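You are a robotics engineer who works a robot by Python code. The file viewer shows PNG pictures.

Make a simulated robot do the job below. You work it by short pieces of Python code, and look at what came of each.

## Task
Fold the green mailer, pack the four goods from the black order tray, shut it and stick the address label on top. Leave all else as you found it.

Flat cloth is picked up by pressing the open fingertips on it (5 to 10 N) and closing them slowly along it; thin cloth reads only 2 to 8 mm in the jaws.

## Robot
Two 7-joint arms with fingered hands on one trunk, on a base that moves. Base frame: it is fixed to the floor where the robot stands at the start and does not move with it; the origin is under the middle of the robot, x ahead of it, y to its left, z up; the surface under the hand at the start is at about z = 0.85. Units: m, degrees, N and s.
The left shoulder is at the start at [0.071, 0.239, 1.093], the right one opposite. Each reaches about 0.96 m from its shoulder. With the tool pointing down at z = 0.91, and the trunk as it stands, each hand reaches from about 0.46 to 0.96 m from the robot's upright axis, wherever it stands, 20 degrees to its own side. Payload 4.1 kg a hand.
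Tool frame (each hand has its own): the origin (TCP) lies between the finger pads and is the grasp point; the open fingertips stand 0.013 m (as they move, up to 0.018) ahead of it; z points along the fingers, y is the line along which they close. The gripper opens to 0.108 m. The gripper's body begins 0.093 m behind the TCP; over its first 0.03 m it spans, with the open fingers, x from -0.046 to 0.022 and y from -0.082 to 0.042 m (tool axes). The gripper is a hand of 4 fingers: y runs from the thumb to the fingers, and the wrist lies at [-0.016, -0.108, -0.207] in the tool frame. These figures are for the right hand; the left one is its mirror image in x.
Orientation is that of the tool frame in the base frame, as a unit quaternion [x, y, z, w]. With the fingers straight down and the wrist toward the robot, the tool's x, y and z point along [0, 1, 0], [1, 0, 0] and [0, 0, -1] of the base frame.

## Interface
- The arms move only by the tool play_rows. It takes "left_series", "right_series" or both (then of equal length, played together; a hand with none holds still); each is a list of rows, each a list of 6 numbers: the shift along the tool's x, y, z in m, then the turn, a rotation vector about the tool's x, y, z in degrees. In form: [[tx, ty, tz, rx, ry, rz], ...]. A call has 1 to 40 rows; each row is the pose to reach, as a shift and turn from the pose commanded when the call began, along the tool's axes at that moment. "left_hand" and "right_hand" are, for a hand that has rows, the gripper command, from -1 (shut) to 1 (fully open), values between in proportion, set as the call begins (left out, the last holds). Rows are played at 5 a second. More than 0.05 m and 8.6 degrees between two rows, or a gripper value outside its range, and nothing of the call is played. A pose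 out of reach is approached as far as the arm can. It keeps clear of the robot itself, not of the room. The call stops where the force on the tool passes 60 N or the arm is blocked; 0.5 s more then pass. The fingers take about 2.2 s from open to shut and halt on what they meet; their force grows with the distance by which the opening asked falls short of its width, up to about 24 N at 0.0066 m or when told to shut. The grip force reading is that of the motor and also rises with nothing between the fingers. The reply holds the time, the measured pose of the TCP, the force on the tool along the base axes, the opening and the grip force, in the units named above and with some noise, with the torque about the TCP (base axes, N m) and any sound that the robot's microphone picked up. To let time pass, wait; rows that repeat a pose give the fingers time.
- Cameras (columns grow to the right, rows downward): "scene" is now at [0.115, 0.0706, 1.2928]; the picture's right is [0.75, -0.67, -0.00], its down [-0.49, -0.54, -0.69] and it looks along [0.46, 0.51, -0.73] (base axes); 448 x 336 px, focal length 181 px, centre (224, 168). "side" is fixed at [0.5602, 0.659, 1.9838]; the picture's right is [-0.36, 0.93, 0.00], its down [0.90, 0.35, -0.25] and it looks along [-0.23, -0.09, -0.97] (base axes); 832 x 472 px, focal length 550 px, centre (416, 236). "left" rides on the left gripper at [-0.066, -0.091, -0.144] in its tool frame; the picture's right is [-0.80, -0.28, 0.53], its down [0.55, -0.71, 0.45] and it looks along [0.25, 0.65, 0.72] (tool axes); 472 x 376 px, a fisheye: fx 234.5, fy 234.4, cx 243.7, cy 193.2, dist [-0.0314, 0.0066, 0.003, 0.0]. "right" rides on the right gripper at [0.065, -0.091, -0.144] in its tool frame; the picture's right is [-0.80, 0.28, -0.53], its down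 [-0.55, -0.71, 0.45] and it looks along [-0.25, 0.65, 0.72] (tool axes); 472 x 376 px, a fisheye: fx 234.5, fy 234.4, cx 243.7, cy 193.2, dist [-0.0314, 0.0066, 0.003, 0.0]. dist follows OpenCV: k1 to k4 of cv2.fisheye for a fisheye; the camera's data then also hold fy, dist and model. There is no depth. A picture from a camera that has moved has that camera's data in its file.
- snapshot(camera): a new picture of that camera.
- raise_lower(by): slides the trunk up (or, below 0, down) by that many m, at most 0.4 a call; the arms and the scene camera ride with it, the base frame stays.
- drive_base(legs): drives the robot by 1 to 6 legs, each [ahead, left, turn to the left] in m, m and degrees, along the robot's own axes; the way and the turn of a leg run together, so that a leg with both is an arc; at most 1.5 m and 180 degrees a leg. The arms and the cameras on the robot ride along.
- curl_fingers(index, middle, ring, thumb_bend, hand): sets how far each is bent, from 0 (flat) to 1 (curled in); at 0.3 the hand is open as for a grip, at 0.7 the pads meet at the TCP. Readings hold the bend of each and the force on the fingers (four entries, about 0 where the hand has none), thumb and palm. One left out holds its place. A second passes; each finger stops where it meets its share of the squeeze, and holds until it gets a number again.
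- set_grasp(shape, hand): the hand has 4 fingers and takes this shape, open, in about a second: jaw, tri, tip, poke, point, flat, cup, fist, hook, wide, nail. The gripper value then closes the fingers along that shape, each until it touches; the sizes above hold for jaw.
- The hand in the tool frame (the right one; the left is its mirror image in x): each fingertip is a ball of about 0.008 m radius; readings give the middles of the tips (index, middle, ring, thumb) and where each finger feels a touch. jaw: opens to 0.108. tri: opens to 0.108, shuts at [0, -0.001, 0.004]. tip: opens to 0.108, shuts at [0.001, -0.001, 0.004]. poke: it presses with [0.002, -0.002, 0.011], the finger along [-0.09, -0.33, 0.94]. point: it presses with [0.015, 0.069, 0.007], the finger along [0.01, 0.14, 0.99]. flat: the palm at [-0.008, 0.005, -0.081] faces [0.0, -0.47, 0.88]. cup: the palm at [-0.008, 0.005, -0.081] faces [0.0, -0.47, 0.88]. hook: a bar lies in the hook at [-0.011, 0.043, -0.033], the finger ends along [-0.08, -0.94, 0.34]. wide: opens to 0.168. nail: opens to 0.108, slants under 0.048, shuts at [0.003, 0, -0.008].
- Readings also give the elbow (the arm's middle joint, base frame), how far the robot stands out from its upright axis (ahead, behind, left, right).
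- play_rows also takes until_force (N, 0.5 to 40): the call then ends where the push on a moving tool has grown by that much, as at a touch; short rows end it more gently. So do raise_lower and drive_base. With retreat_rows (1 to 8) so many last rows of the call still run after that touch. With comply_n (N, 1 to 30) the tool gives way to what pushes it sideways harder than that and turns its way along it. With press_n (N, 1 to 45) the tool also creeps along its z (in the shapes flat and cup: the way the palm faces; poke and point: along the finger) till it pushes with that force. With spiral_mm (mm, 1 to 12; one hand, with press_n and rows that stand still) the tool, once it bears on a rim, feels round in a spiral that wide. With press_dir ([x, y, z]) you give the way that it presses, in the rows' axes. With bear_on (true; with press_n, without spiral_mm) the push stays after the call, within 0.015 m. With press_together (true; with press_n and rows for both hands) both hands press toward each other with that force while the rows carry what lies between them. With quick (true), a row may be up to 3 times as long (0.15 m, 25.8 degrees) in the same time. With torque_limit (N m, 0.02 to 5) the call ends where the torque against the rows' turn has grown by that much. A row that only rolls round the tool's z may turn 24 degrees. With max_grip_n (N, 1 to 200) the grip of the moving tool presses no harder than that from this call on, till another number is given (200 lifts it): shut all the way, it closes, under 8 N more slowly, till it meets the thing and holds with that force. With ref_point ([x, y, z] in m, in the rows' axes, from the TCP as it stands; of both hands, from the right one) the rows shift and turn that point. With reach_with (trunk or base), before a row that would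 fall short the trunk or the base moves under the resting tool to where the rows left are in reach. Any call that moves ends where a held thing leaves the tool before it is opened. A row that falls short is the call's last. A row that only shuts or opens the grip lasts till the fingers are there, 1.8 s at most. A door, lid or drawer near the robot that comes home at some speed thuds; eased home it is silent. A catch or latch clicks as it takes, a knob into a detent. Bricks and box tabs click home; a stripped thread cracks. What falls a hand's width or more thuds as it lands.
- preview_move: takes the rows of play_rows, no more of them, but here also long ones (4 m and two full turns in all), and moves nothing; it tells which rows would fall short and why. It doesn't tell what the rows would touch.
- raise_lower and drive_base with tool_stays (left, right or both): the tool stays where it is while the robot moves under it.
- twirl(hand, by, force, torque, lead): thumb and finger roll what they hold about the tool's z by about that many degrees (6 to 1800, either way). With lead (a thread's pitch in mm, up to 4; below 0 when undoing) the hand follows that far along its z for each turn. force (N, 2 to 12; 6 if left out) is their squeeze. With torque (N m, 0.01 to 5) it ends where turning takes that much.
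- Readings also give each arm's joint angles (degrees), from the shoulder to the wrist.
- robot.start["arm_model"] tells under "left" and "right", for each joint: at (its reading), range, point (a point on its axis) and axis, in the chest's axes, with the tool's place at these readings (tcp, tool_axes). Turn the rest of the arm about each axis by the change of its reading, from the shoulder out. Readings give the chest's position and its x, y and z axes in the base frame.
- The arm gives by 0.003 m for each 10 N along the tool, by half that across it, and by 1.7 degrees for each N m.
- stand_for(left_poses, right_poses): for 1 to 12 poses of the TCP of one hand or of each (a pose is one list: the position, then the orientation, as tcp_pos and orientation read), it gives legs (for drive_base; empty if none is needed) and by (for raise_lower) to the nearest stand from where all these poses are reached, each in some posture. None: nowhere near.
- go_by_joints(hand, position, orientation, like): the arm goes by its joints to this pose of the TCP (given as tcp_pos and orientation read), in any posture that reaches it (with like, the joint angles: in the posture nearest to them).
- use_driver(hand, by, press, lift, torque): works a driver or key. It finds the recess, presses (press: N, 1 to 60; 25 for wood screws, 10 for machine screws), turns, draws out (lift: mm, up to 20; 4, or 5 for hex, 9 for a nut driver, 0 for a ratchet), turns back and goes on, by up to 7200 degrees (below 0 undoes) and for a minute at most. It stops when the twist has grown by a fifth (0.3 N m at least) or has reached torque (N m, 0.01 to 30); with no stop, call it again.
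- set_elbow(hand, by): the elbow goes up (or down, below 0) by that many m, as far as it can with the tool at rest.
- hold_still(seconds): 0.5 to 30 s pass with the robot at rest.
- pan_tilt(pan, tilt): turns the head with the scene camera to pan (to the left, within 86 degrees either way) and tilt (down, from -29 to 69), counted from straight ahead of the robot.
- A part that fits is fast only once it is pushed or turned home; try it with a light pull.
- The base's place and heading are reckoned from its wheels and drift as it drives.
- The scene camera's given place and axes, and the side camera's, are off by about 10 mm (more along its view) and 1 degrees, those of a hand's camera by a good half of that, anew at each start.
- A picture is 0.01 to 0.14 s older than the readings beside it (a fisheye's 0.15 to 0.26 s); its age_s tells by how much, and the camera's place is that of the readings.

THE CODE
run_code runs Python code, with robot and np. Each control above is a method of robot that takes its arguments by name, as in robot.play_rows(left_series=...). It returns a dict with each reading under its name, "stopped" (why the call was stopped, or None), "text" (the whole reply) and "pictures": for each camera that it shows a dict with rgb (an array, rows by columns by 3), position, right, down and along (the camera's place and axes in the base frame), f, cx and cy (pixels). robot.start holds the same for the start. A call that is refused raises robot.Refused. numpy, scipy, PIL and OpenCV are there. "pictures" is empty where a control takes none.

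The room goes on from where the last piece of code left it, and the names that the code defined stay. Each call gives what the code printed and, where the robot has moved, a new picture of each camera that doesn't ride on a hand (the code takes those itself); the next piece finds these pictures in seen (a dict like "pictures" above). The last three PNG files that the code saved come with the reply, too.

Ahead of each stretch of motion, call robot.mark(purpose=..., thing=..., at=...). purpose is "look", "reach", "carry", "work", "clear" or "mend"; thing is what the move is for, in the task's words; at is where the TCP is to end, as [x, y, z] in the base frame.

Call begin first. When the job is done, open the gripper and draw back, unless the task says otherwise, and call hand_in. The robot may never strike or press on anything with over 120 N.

Request:
begin()

```text
The code runs in /workdir/runs/start0.
time: 0.0
left_tcp_pos: [0.4661, 0.5019, 1.0537]
left_orientation: [0.707, 0.707, -0.001, 0.0]
left_force: [-0.9, -0.2, 0.9]
left_moment: [0.02, -0.04, -0.01]
left_grip_width: 0.1078
left_finger_force: 0.1
left_shape: jaw
left_bend: [0.3, 0.3, 0.3, 0.3]
left_finger forces: [0.0, 0.0, 0.0, 0.0, 0.0, 0.0]
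left_fingertips: [[-0.0084, 0.0616, 0.0044], [0.0098, 0.0609, 0.0043], [0.0275, 0.0623, -0.0003], [0.007, -0.0608, 0.0021]]
left_joint angles: [3.0, 80.4, 33.5, 128.9, 82.6, -94.4, 34.0]
left_elbow: [0.1073, 0.617, 1.0478]
right_tcp_pos: [0.6634, 0.1295, 1.0429]
right_orientation: [0.707, 0.707, -0.002, -0.001]
right_force: [0.7, -0.7, 0.1]
right_moment: [-0.01, 0.01, -0.02]
right_grip_width: 0.1076
right_finger_force: 0.1
right_shape: jaw
right_bend: [0.3, 0.3, 0.3, 0.3]
right_finger forces: [0.0, 0.0, 0.0, 0.0, 0.0, 0.0]
right_fingertips: [[0.0083, 0.0606, 0.0034], [-0.01, 0.0627, 0.0041], [-0.0274, 0.0623, -0.0008], [-0.0061, -0.0611, 0.0021]]
right_joint angles: [102.7, 22.1, -65.2, 69.6, -114.6, 88.4, -112.7]
right_elbow: [0.467, -0.2083, 1.2141]
trunk travel left (down, up): [-0.6, 0.34]
robot x, y, heading: [-0.0009, 0.0007, -0.1]
stands out: [0.745, 0.289, 0.698, 0.303]
chest position: [0.0039, 0.0027, 1.0928]
chest axes: [[1.0, 0.0, -0.0036], [0.0, 1.0, -0.0025], [0.0036, 0.0025, 1.0]]
head pan, tilt: [48.2, 46.5]
at 0 s; pictures: scene, side
```

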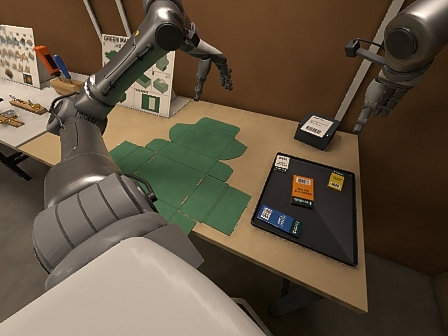

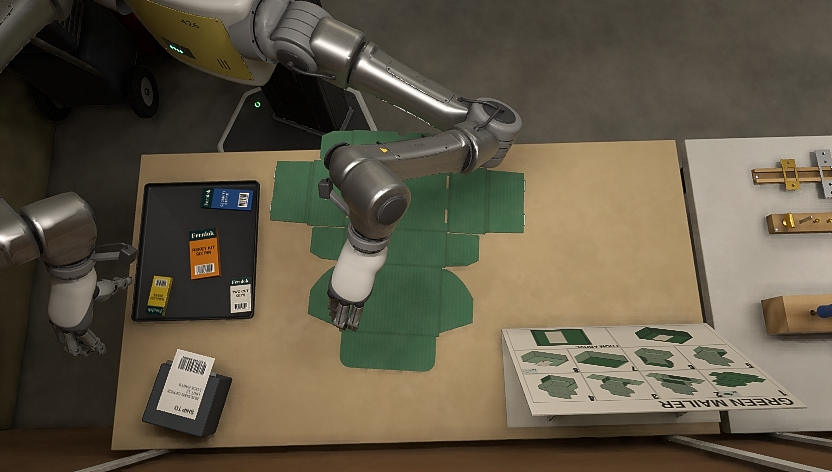

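```python
import numpy as np, cv2
from PIL import Image
print(robot.start.keys())
for k,v in robot.start.items():
    if k not in('pictures','text'): print(k, v)
P=robot.start['pictures']
for k,v in P.items():
    print(k,{a:b for a,b in v.items() if a!='rgb'})
def save(img,name,s=1,box=None):
    im=Image.fromarray(np.asarray(img).astype(np.uint8))
    if box: im=im.crop(box)
    if s!=1: im=im.resize((int(im.width*s),int(im.height*s)),Image.LANCZOS)
    im.save(name)
side=P['side']['rgb']
save(np.rot90(side[310:440,490:820],2),'card.png',5)
l=robot.snapshot(camera='left'); r=robot.snapshot(camera='right')
print(l.keys())
save(l['pictures']['left']['rgb'],'l.png',2.5)
save(r['pictures']['right']['rgb'],'r.png',2.5)
```

```text
dict_keys(['stopped', 'text', 'time', 'left_tcp_pos', 'left_orientation', 'left_force', 'left_moment', 'left_grip_width', 'left_finger_force', 'left_shape', 'left_bend', 'left_finger forces', 'left_fingertips', 'left_joint angles', 'left_elbow', 'right_tcp_pos', 'right_orientation', 'right_force', 'right_moment', 'right_grip_width', 'right_finger_force', 'right_shape', 'right_bend', 'right_finger forces', 'right_fingertips', 'right_joint angles', 'right_elbow', 'trunk travel left (down, up)', 'robot x, y, heading', 'stands out', 'chest position', 'chest axes', 'head pan, tilt', 'pictures', 'arm_model'])
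stopped None
time 0.0
left_tcp_pos [0.4661, 0.5019, 1.0537]
left_orientation [0.707, 0.707, -0.001, 0.0]
left_force [-0.9, -0.2, 0.9]
left_moment [0.02, -0.04, -0.01]
left_grip_width 0.1078
left_finger_force 0.1
left_shape jaw
left_bend [0.3, 0.3, 0.3, 0.3]
left_finger forces [0.0, 0.0, 0.0, 0.0, 0.0, 0.0]
left_fingertips [[-0.0084, 0.0616, 0.0044], [0.0098, 0.0609, 0.0043], [0.0275, 0.0623, -0.0003], [0.007, -0.0608, 0.0021]]
left_joint angles [3.0, 80.4, 33.5, 128.9, 82.6, -94.4, 34.0]
left_elbow [0.1073, 0.617, 1.0478]
right_tcp_pos [0.6634, 0.1295, 1.0429]
right_orientation [0.707, 0.707, -0.002, -0.001]
right_force [0.7, -0.7, 0.1]
right_moment [-0.01, 0.01, -0.02]
right_grip_width 0.1076
right_finger_force 0.1
right_shape jaw
right_bend [0.3, 0.3, 0.3, 0.3]
right_finger forces [0.0, 0.0, 0.0, 0.0, 0.0, 0.0]
right_fingertips [[0.0083, 0.0606, 0.0034], [-0.01, 0.0627, 0.0041], [-0.0274, 0.0623, -0.0008], [-0.0061, -0.0611, 0.0021]]
right_joint angles [102.7, 22.1, -65.2, 69.6, -114.6, 88.4, -112.7]
right_elbow [0.467, -0.2083, 1.2141]
trunk travel left (down, up) [-0.6, 0.34]
robot x, y, heading [-0.0009, 0.0007, -0.1]
stands out [0.745, 0.289, 0.698, 0.303]
chest position [0.0039, 0.0027, 1.0928]
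chest axes [[1.0, 0.0, -0.0036], [0.0, 1.0, -0.0025], [0.0036, 0.0025, 1.0]]
head pan, tilt [48.2, 46.5]
arm_model {'left': {'at': [2.99, 80.43, 33.49, 128.94, 82.63, -94.4, 34.01], 'range': [[-66.0, 170.0], [-23.0, 147.0], [-147.0, 147.0], [2.0, 144.0], [-164.0, 164.0], [-115.0, 115.0], [-172.0, 172.0]], 'point': [[0.0661, 0.163, 0.0009], [0.0672, 0.2366, 0.0012], [0.07, 0.3498, -0.0176], [0.1018, 0.6166, -0.0427], [0.1829, 0.5833, 0.0241], [0.349, 0.5116, 0.1721], [0.3824, 0.5118, 0.1283]], 'axis': [[0.0011, -0.9546, -0.2979], [0.9985, -0.0155, 0.0534], [-0.0241, -0.9863, 0.1631], [0.5927, -0.1455, -0.7921], [-0.611, 0.5595, -0.56], [-0.4443, -0.8279, -0.3423], [-0.6063, -0.0035, 0.7952]], 'slides': [False, False, False, False, False, False, False], 'tcp': [0.4584, 0.4963, -0.0343], 'tool_axes': [[-0.0006, 1.0, 0.0039], [1.0, 0.0006, 0.0056], [0.0056, 0.0039, -1.0]]}, 'right': {'at': [102.67, 22.14, -65.24, 69.61, -114.64, 88.42, -112.7], 'range': [[-66.0, 170.0], [-23.0, 147.0], [-147.0, 147.0], [2.0, 144.0], [-164.0, 164.0], [-115.0, 115.0], [-172.0, 172.0]], 'point': [[0.0661, -0.1683, 0.0001], [0.0872, -0.2342, 0.0254], [0.1987, -0.2363, 0.0527], [0.4585, -0.21, 0.1209], [0.5216, -0.1241, 0.1491], [0.5464, 0.108, 0.1612], [0.5798, 0.1082, 0.1175]], 'axis': [[-0.0011, -0.9561, 0.2932], [0.2227, -0.286, -0.932], [0.9712, -0.0185, 0.2377], [-0.2379, -0.1415, 0.9609], [0.3235, 0.9213, 0.2158], [-0.7333, 0.3882, -0.5582], [0.6068, 0.0031, -0.7949]], 'slides': [False, False, False, False, False, False, False], 'tcp': [0.6559, 0.125, -0.045], 'tool_axes': [[0.0001, 1.0, 0.0039], [1.0, -0.0001, 0.0062], [0.0062, 0.0039, -1.0]]}}
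scene {'position': array([0.115 , 0.0706, 1.2928]), 'right': array([ 0.7458, -0.6661, -0.0011]), 'down': array([-0.4854, -0.5424, -0.6857]), 'along': array([ 0.4562,  0.5119, -0.7279]), 'f': 181.2, 'cx': 224.0, 'cy': 168.0, 'age_s': 0.039}
right {'position': array([0.5723, 0.1962, 1.1869]), 'right': array([ 0.2826, -0.7983,  0.5318]), 'down': array([-0.7071, -0.548 , -0.4469]), 'along': array([ 0.6482, -0.2497, -0.7193]), 'f': 234.5, 'cx': 243.7, 'cy': 193.2, 'fy': 234.4, 'dist': array([-0.0314,  0.0066,  0.003 ,  0.    ]), 'model': 'fisheye', 'age_s': 0.23}
left {'position': array([0.3739, 0.4366, 1.1983]), 'right': array([-0.2859, -0.7981, -0.5303]), 'down': array([-0.7069,  0.5493, -0.4457]), 'along': array([ 0.647 ,  0.2474, -0.7212]), 'f': 234.5, 'cx': 243.7, 'cy': 193.2, 'fy': 234.4, 'dist': array([-0.0314,  0.0066,  0.003 ,  0.    ]), 'model': 'fisheye', 'age_s': 0.202}
side {'position': array([0.5602, 0.659 , 1.9838]), 'right': array([-0.3608,  0.9326,  0.    ]), 'down': array([ 0.9025,  0.3492, -0.252 ]), 'along': array([-0.235 , -0.0909, -0.9677]), 'f': 549.9, 'cx': 416.0, 'cy': 236.0, 'age_s': 0.027}
dict_keys(['stopped', 'text', 'taken', 'pictures'])
at 0 s; pictures: card.png, l.png, r.png
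```

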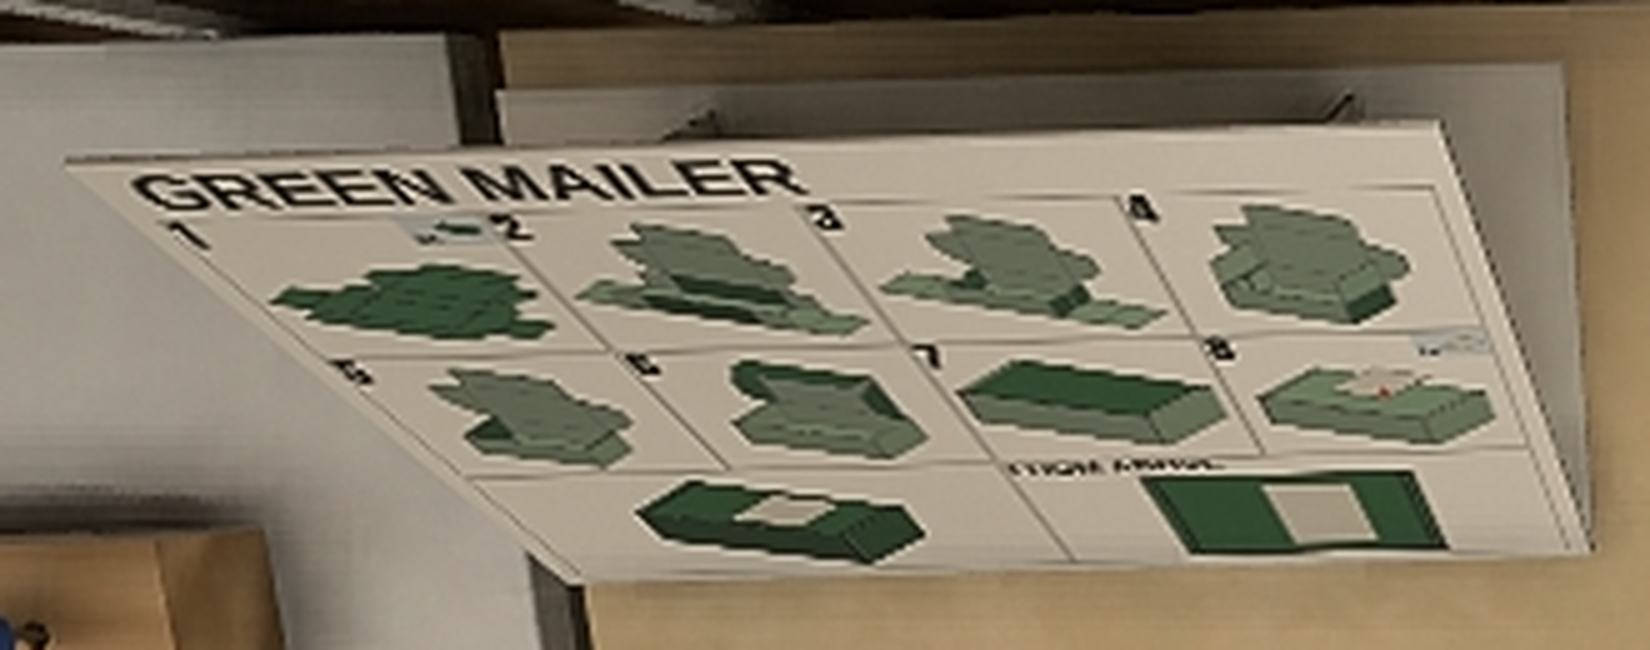

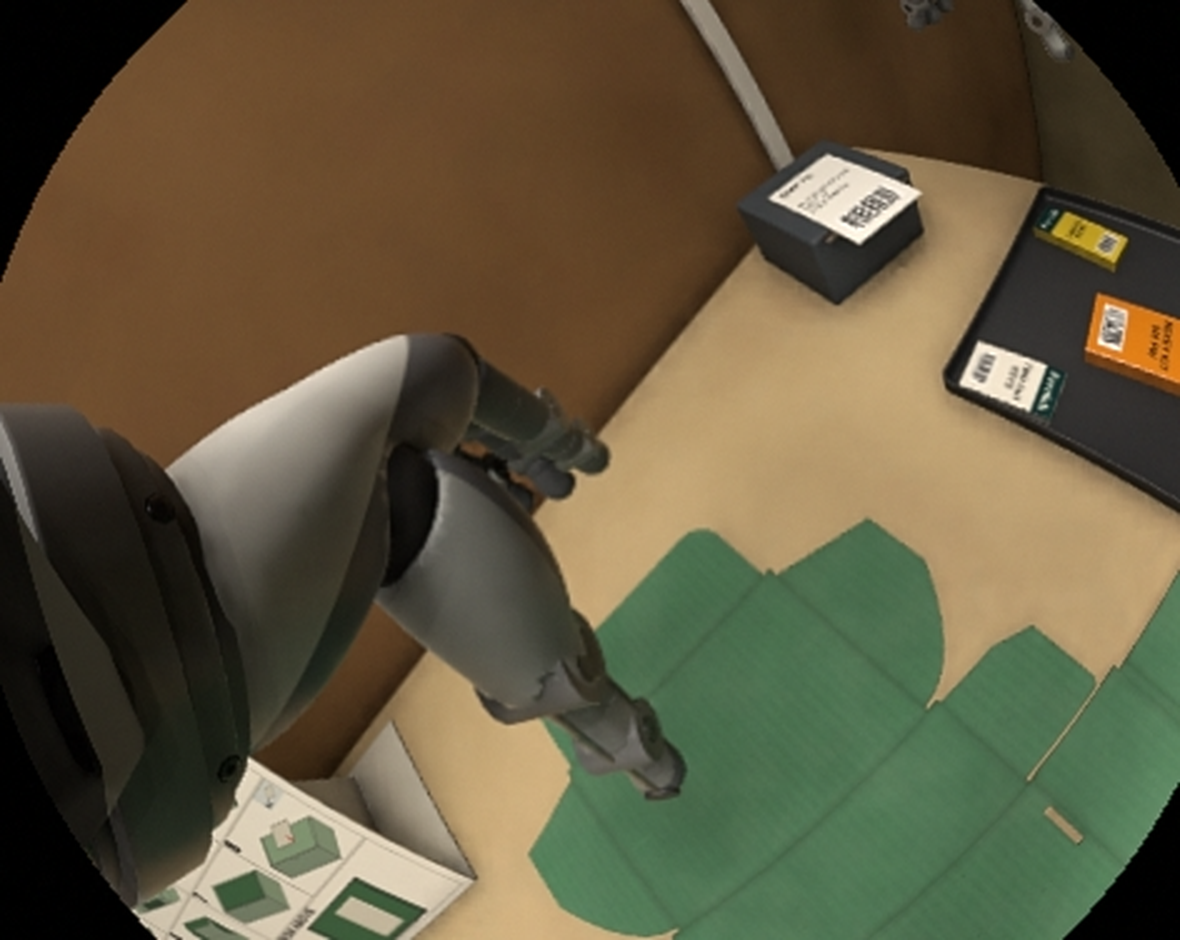

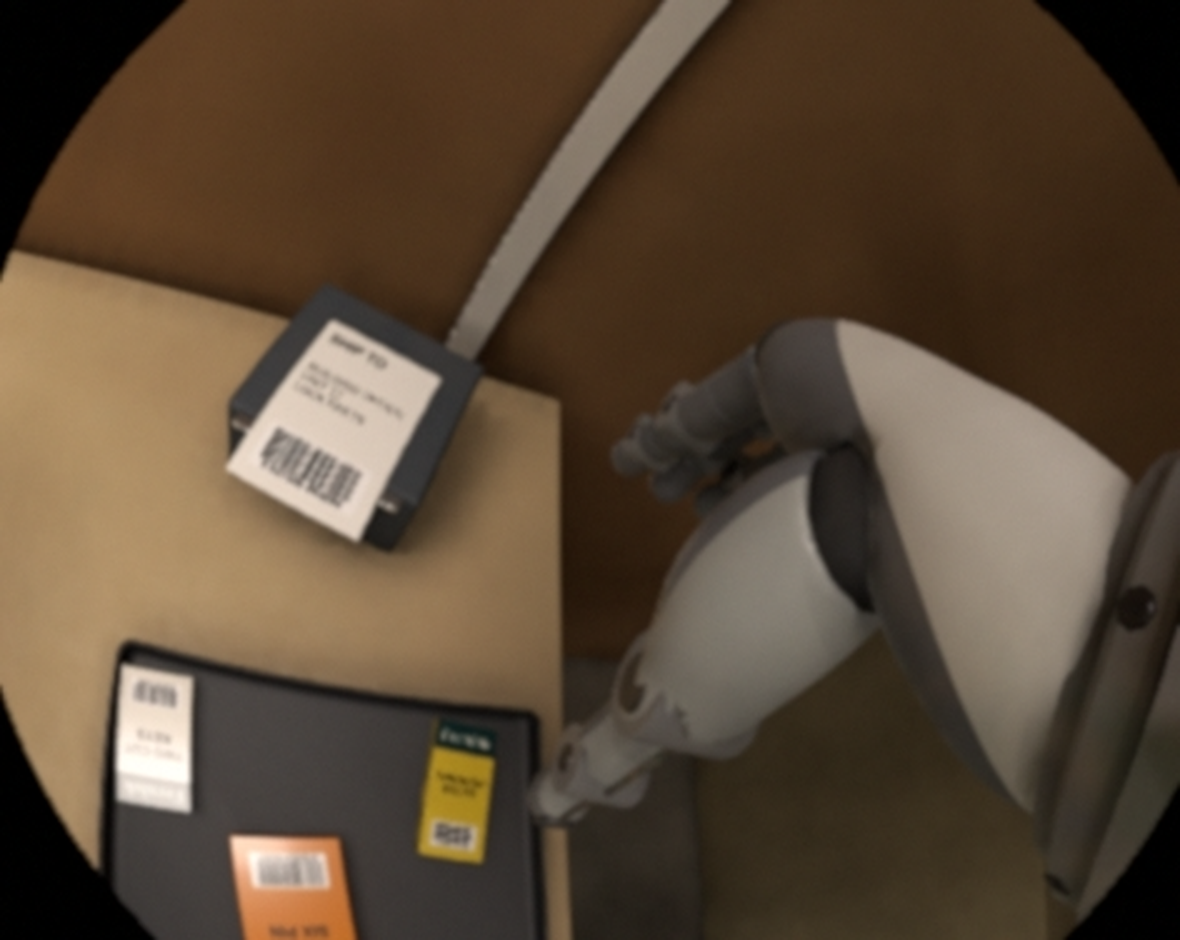

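```python
from scipy.spatial.transform import Rotation as Rot
def proj(cam,X):
    X=np.asarray(X,float); d=X-cam['position']
    x=d@cam['right']; y=d@cam['down']; z=d@cam['along']
    if cam.get('model')=='fisheye':
        r=np.hypot(x,y); th=np.arctan2(r,z); k=cam['dist']
        thd=th*(1+k[0]*th**2+k[1]*th**4+k[2]*th**6+k[3]*th**8)
        s=thd/np.maximum(r,1e-9)
        return np.stack([cam['f']*x*s+cam['cx'],cam['fy']*y*s+cam['cy']],-1)
    z=np.where(z>1e-4,z,np.nan)
    return np.stack([cam['f']*x/z+cam['cx'],cam['f']*y/z+cam['cy']],-1)
def ray(cam,u,v):
    if cam.get('model')=='fisheye':
        a=(u-cam['cx'])/cam['f']; b=(v-cam['cy'])/cam['fy']; thd=np.hypot(a,b); th=thd; k=cam['dist']
        for _ in range(20): th=thd/(1+k[0]*th**2+k[1]*th**4+k[2]*th**6+k[3]*th**8)
        d=np.array([a/thd*np.sin(th),b/thd*np.sin(th),np.cos(th)])
    else:
        d=np.array([(u-cam['cx'])/cam['f'],(v-cam['cy'])/cam['f'],1.0])
    w=d[0]*cam['right']+d[1]*cam['down']+d[2]*cam['along']
    return w/np.linalg.norm(w)
def hit(cam,u,v,z=0.85):
    w=ray(cam,u,v); return cam['position']+w*(z-cam['position'][2])/w[2]
def tri(obs):
    A=np.zeros((3,3));b=np.zeros(3)
    for cam,u,v in obs:
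        w=ray(cam,u,v);M=np.eye(3)-np.outer(w,w);A+=M;b+=M@cam['position']
    X=np.linalg.solve(A,b)
    return X,[float(np.linalg.norm(np.cross(X-c['position'],ray(c,u,v)))) for c,u,v in obs]
def rect(cam,O,ex,ey,xr,yr,res=0.001):
    # image: columns along ex, rows along -ey
    xs=np.arange(xr[0],xr[1],res); ys=np.arange(yr[1],yr[0],-res)
    XX,YY=np.meshgrid(xs,ys)
    X=O+XX[...,None]*ex+YY[...,None]*ey
    uv=proj(cam,X).astype(np.float32)
    return cv2.remap(np.ascontiguousarray(cam['rgb']),uv[...,0]-0.5,uv[...,1]-0.5,cv2.INTER_CUBIC)
S0=P['side'];C0=P['scene'];L0=l['pictures']['left'];R0=r['pictures']['right']
for n,(u,v) in dict(t_nr=(142,155),t_nl=(675,140),t_fr=(112,449),t_fl=(703,437)).items(): print(n,hit(S0,u,v))
save(S0['rgb'],'side.png',3,(100,100,560,460))
save(C0['rgb'],'scene.png',4)
```

```text
t_nr [ 0.3309484  -0.08058769  0.85      ]
t_nl [-0.13022716  1.01175245  0.85      ]
t_fr [0.89442714 0.15749882 0.85      ]
t_fl [0.46025428 1.21902155 0.85      ]
at 0 s; pictures: side.png, scene.png
```

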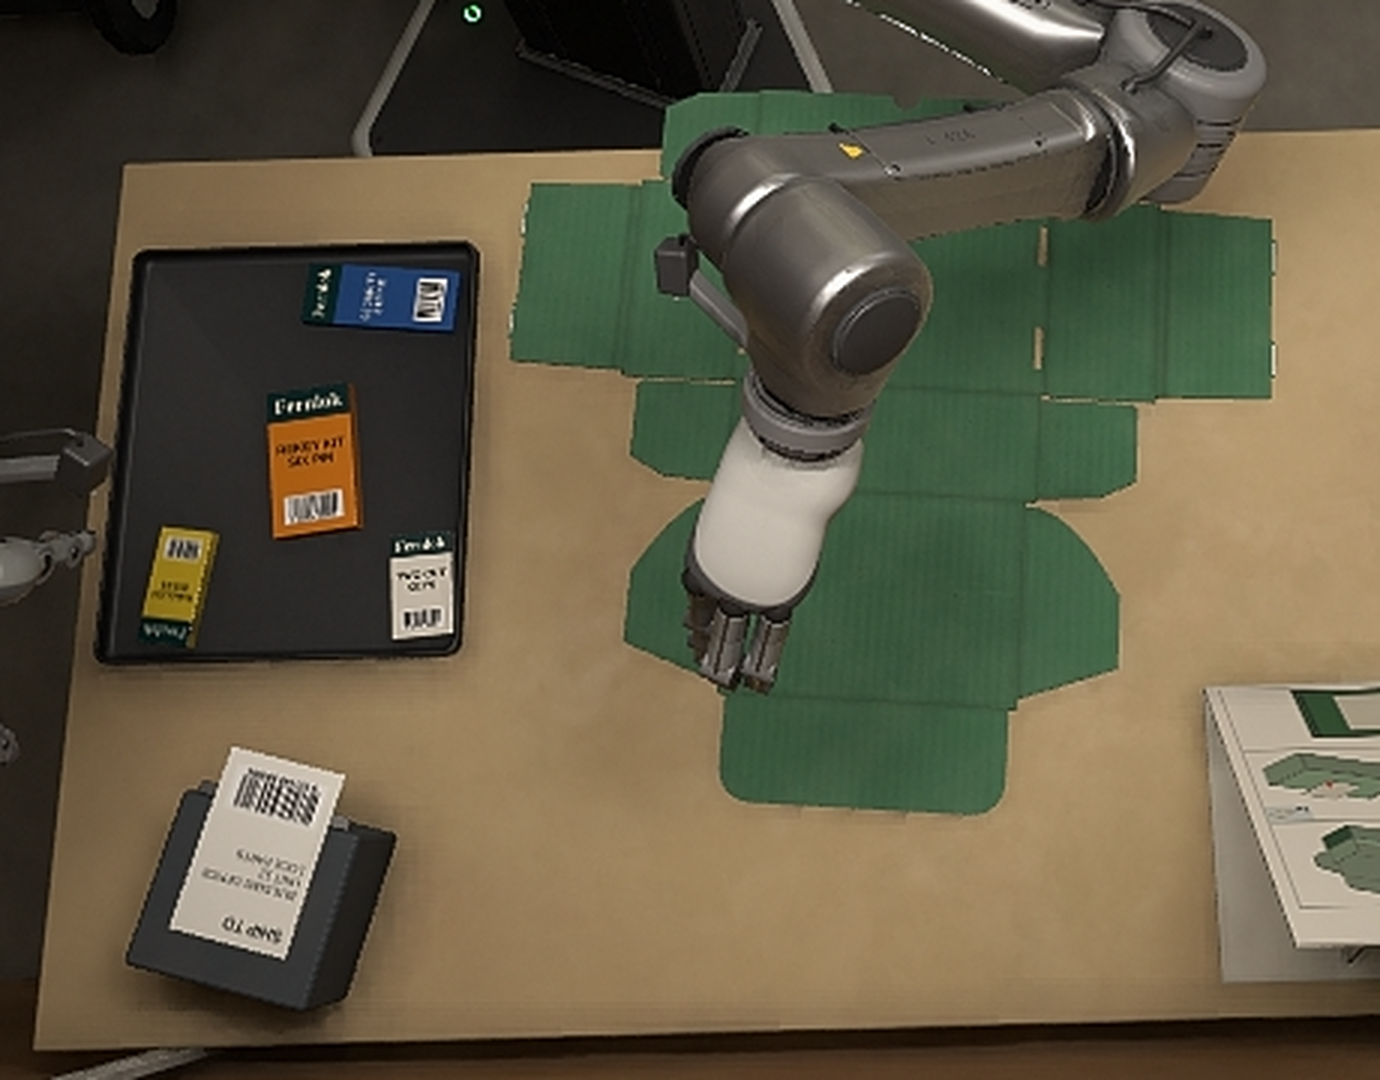

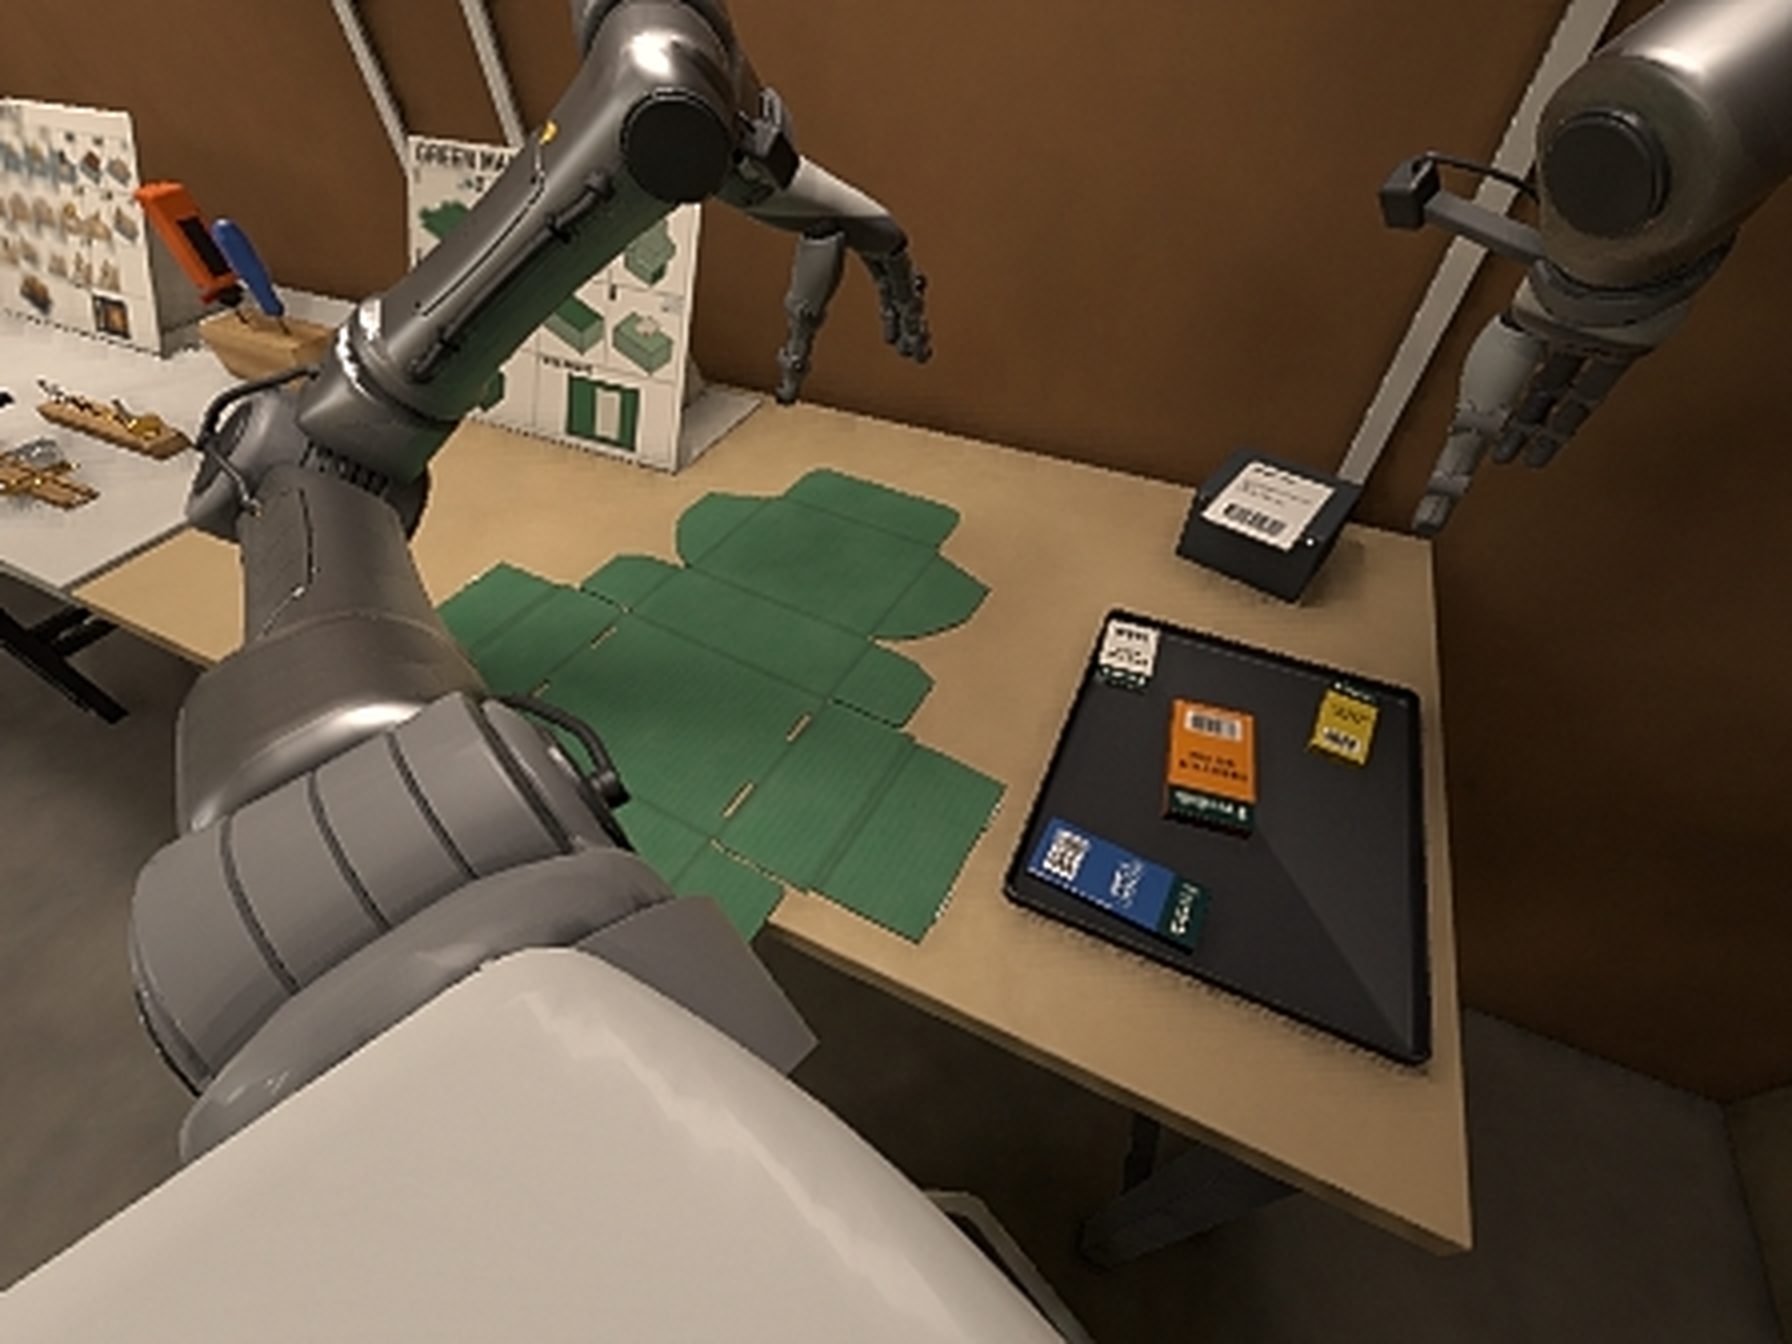

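```python
a=np.radians(22.9)
TX=np.array([np.sin(a),-np.cos(a),0]); TY=np.array([np.cos(a),np.sin(a),0])
def grid(im,xr,yr,res,step=0.05):
    im=np.ascontiguousarray(im.copy())
    for x in np.arange(np.ceil(xr[0]/step)*step,xr[1],step):
        c=int(round((x-xr[0])/res)); 
        cv2.line(im,(c,0),(c,8),(255,255,0),1); cv2.putText(im,'%d'%round(x*1000),(c-12,22),0,0.4,(255,255,0),1)
        for y in np.arange(np.ceil(yr[0]/step)*step,yr[1],step):
            rr=int(round((yr[1]-y)/res)); cv2.drawMarker(im,(c,rr),(255,0,0),0,5,1)
    for y in np.arange(np.ceil(yr[0]/step)*step,yr[1],step):
        rr=int(round((yr[1]-y)/res)); cv2.putText(im,'%d'%round(y*1000),(2,rr+4),0,0.4,(255,255,0),1)
    return im
O=np.array([0,0,0.85]);xr=(-0.65,0.25);yr=(0.2,0.92)
for n,c in (('o_side',S0),('o_scene',C0),('o_left',L0)):
    save(grid(rect(c,O,TX,TY,xr,yr,0.0007),xr,yr,0.0007),n+'.png')
```

```text
at 0 s; pictures: o_side.png, o_scene.png, o_left.png
```

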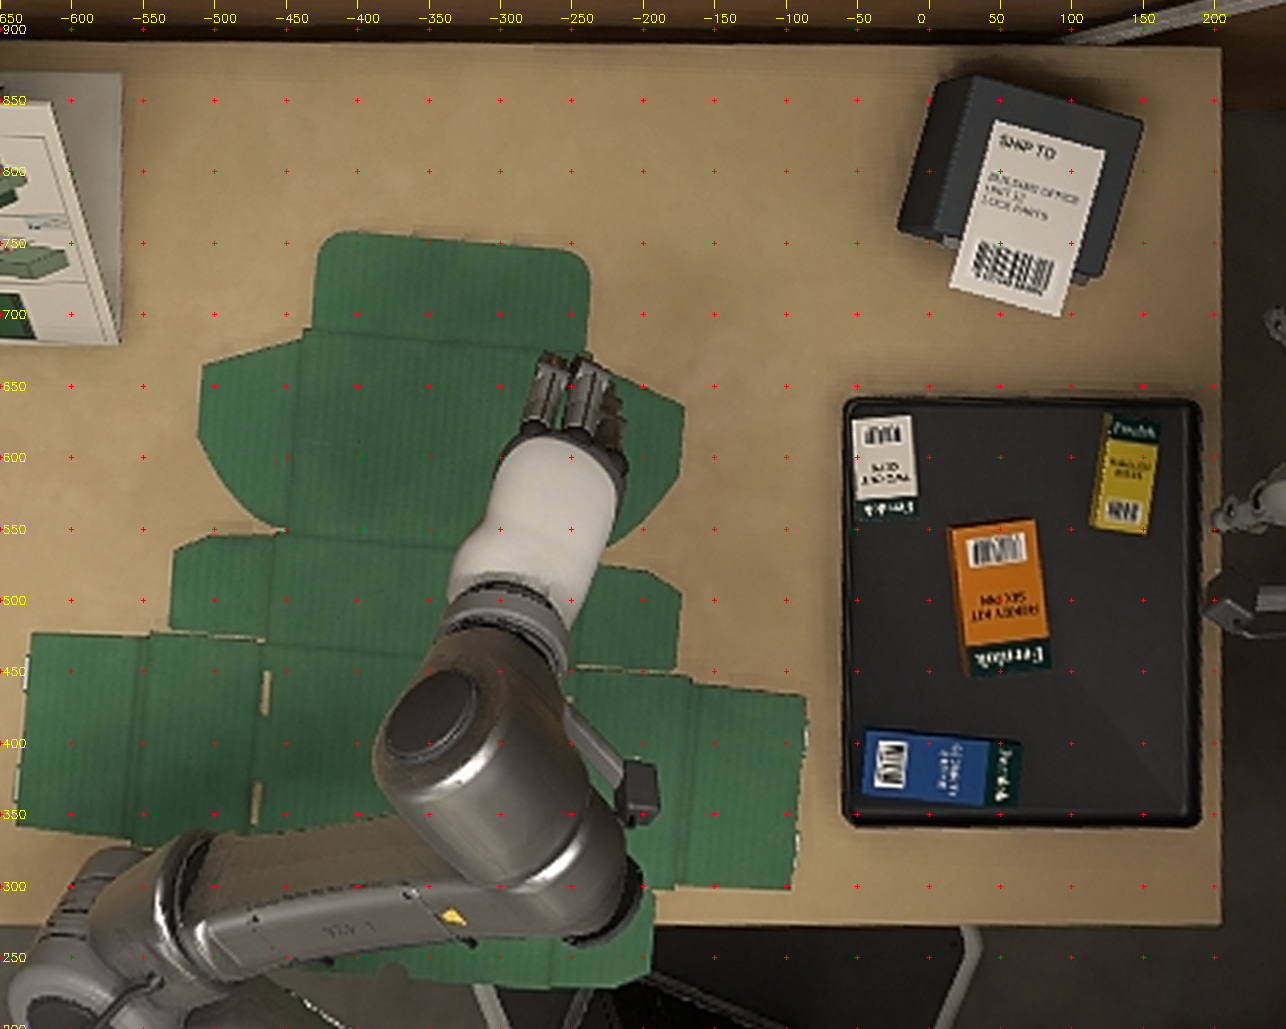

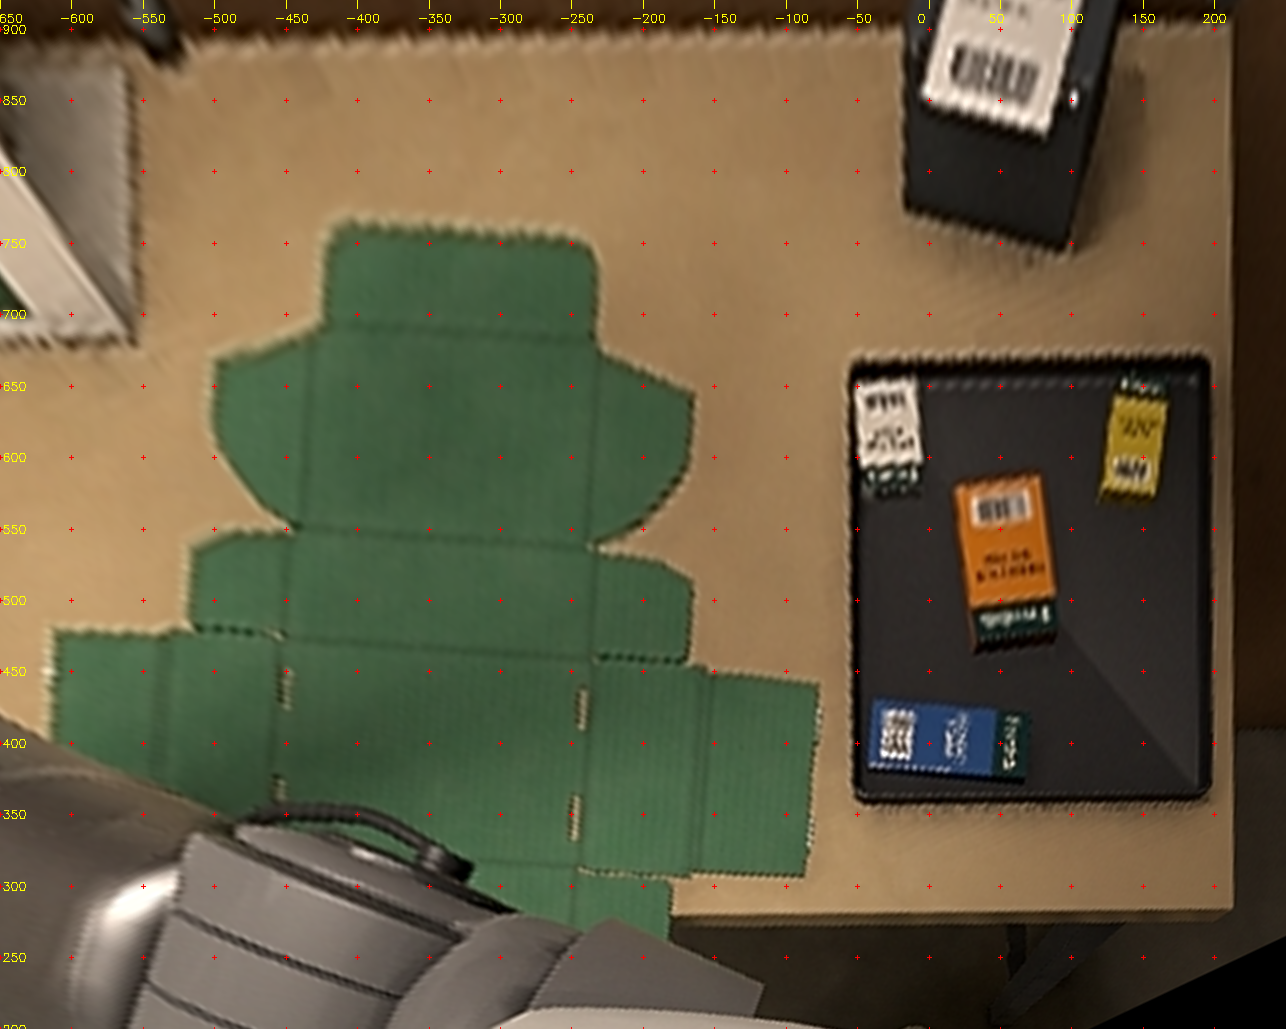

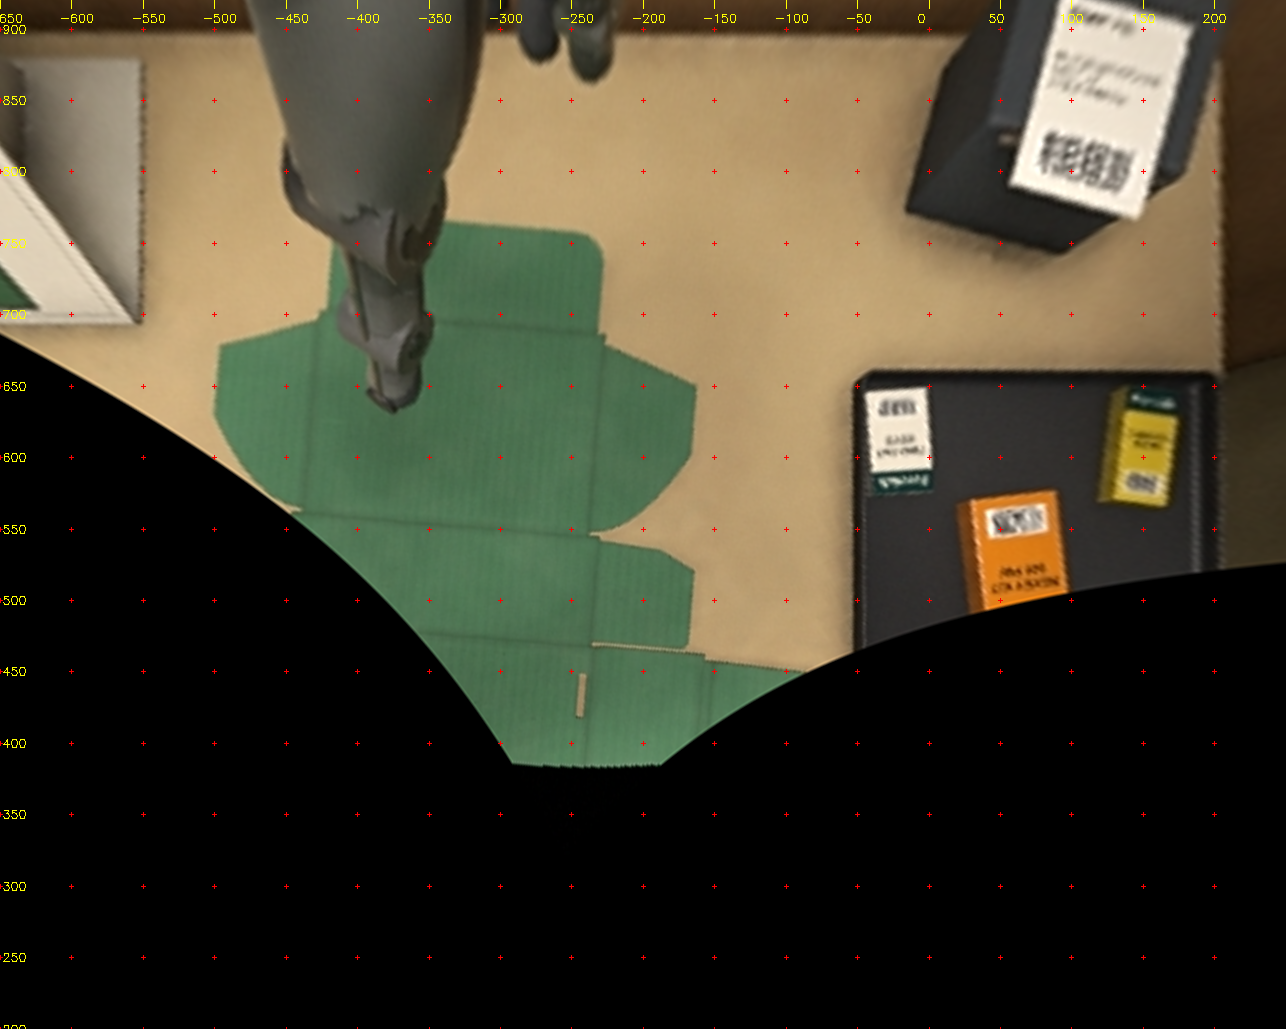

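```python
def avg(cam,n=6):
    ps=[robot.snapshot(camera=cam)['pictures'][cam] for _ in range(n)]
    c=dict(ps[-1]); c['rgb']=np.clip(np.mean([p['rgb'].astype(float) for p in ps],0)+0.5,0,255).astype(np.uint8)
    for k in('position','right','down','along'): c[k]=np.mean([p[k] for p in ps],0)
    return c
S0=avg('side',10);C0=avg('scene',10);L0=avg('left',8);R0=avg('right',8)
src=np.float32([[807,408],[532,415.5],[502,329.5],[705,323]])
dst=np.float32([[0,0],[1300,0],[1300,1000],[0,1000]])
H=cv2.getPerspectiveTransform(src-0.5,dst)
save(cv2.warpPerspective(S0['rgb'],H,(1300,1000),flags=cv2.INTER_CUBIC),'card.png')
save(L0['rgb'],'l.png',8,(40,280,210,376))
save(C0['rgb'],'scene.png',9,(140,100,290,250))
```

```text
at 0 s; pictures: card.png, l.png, scene.png
```

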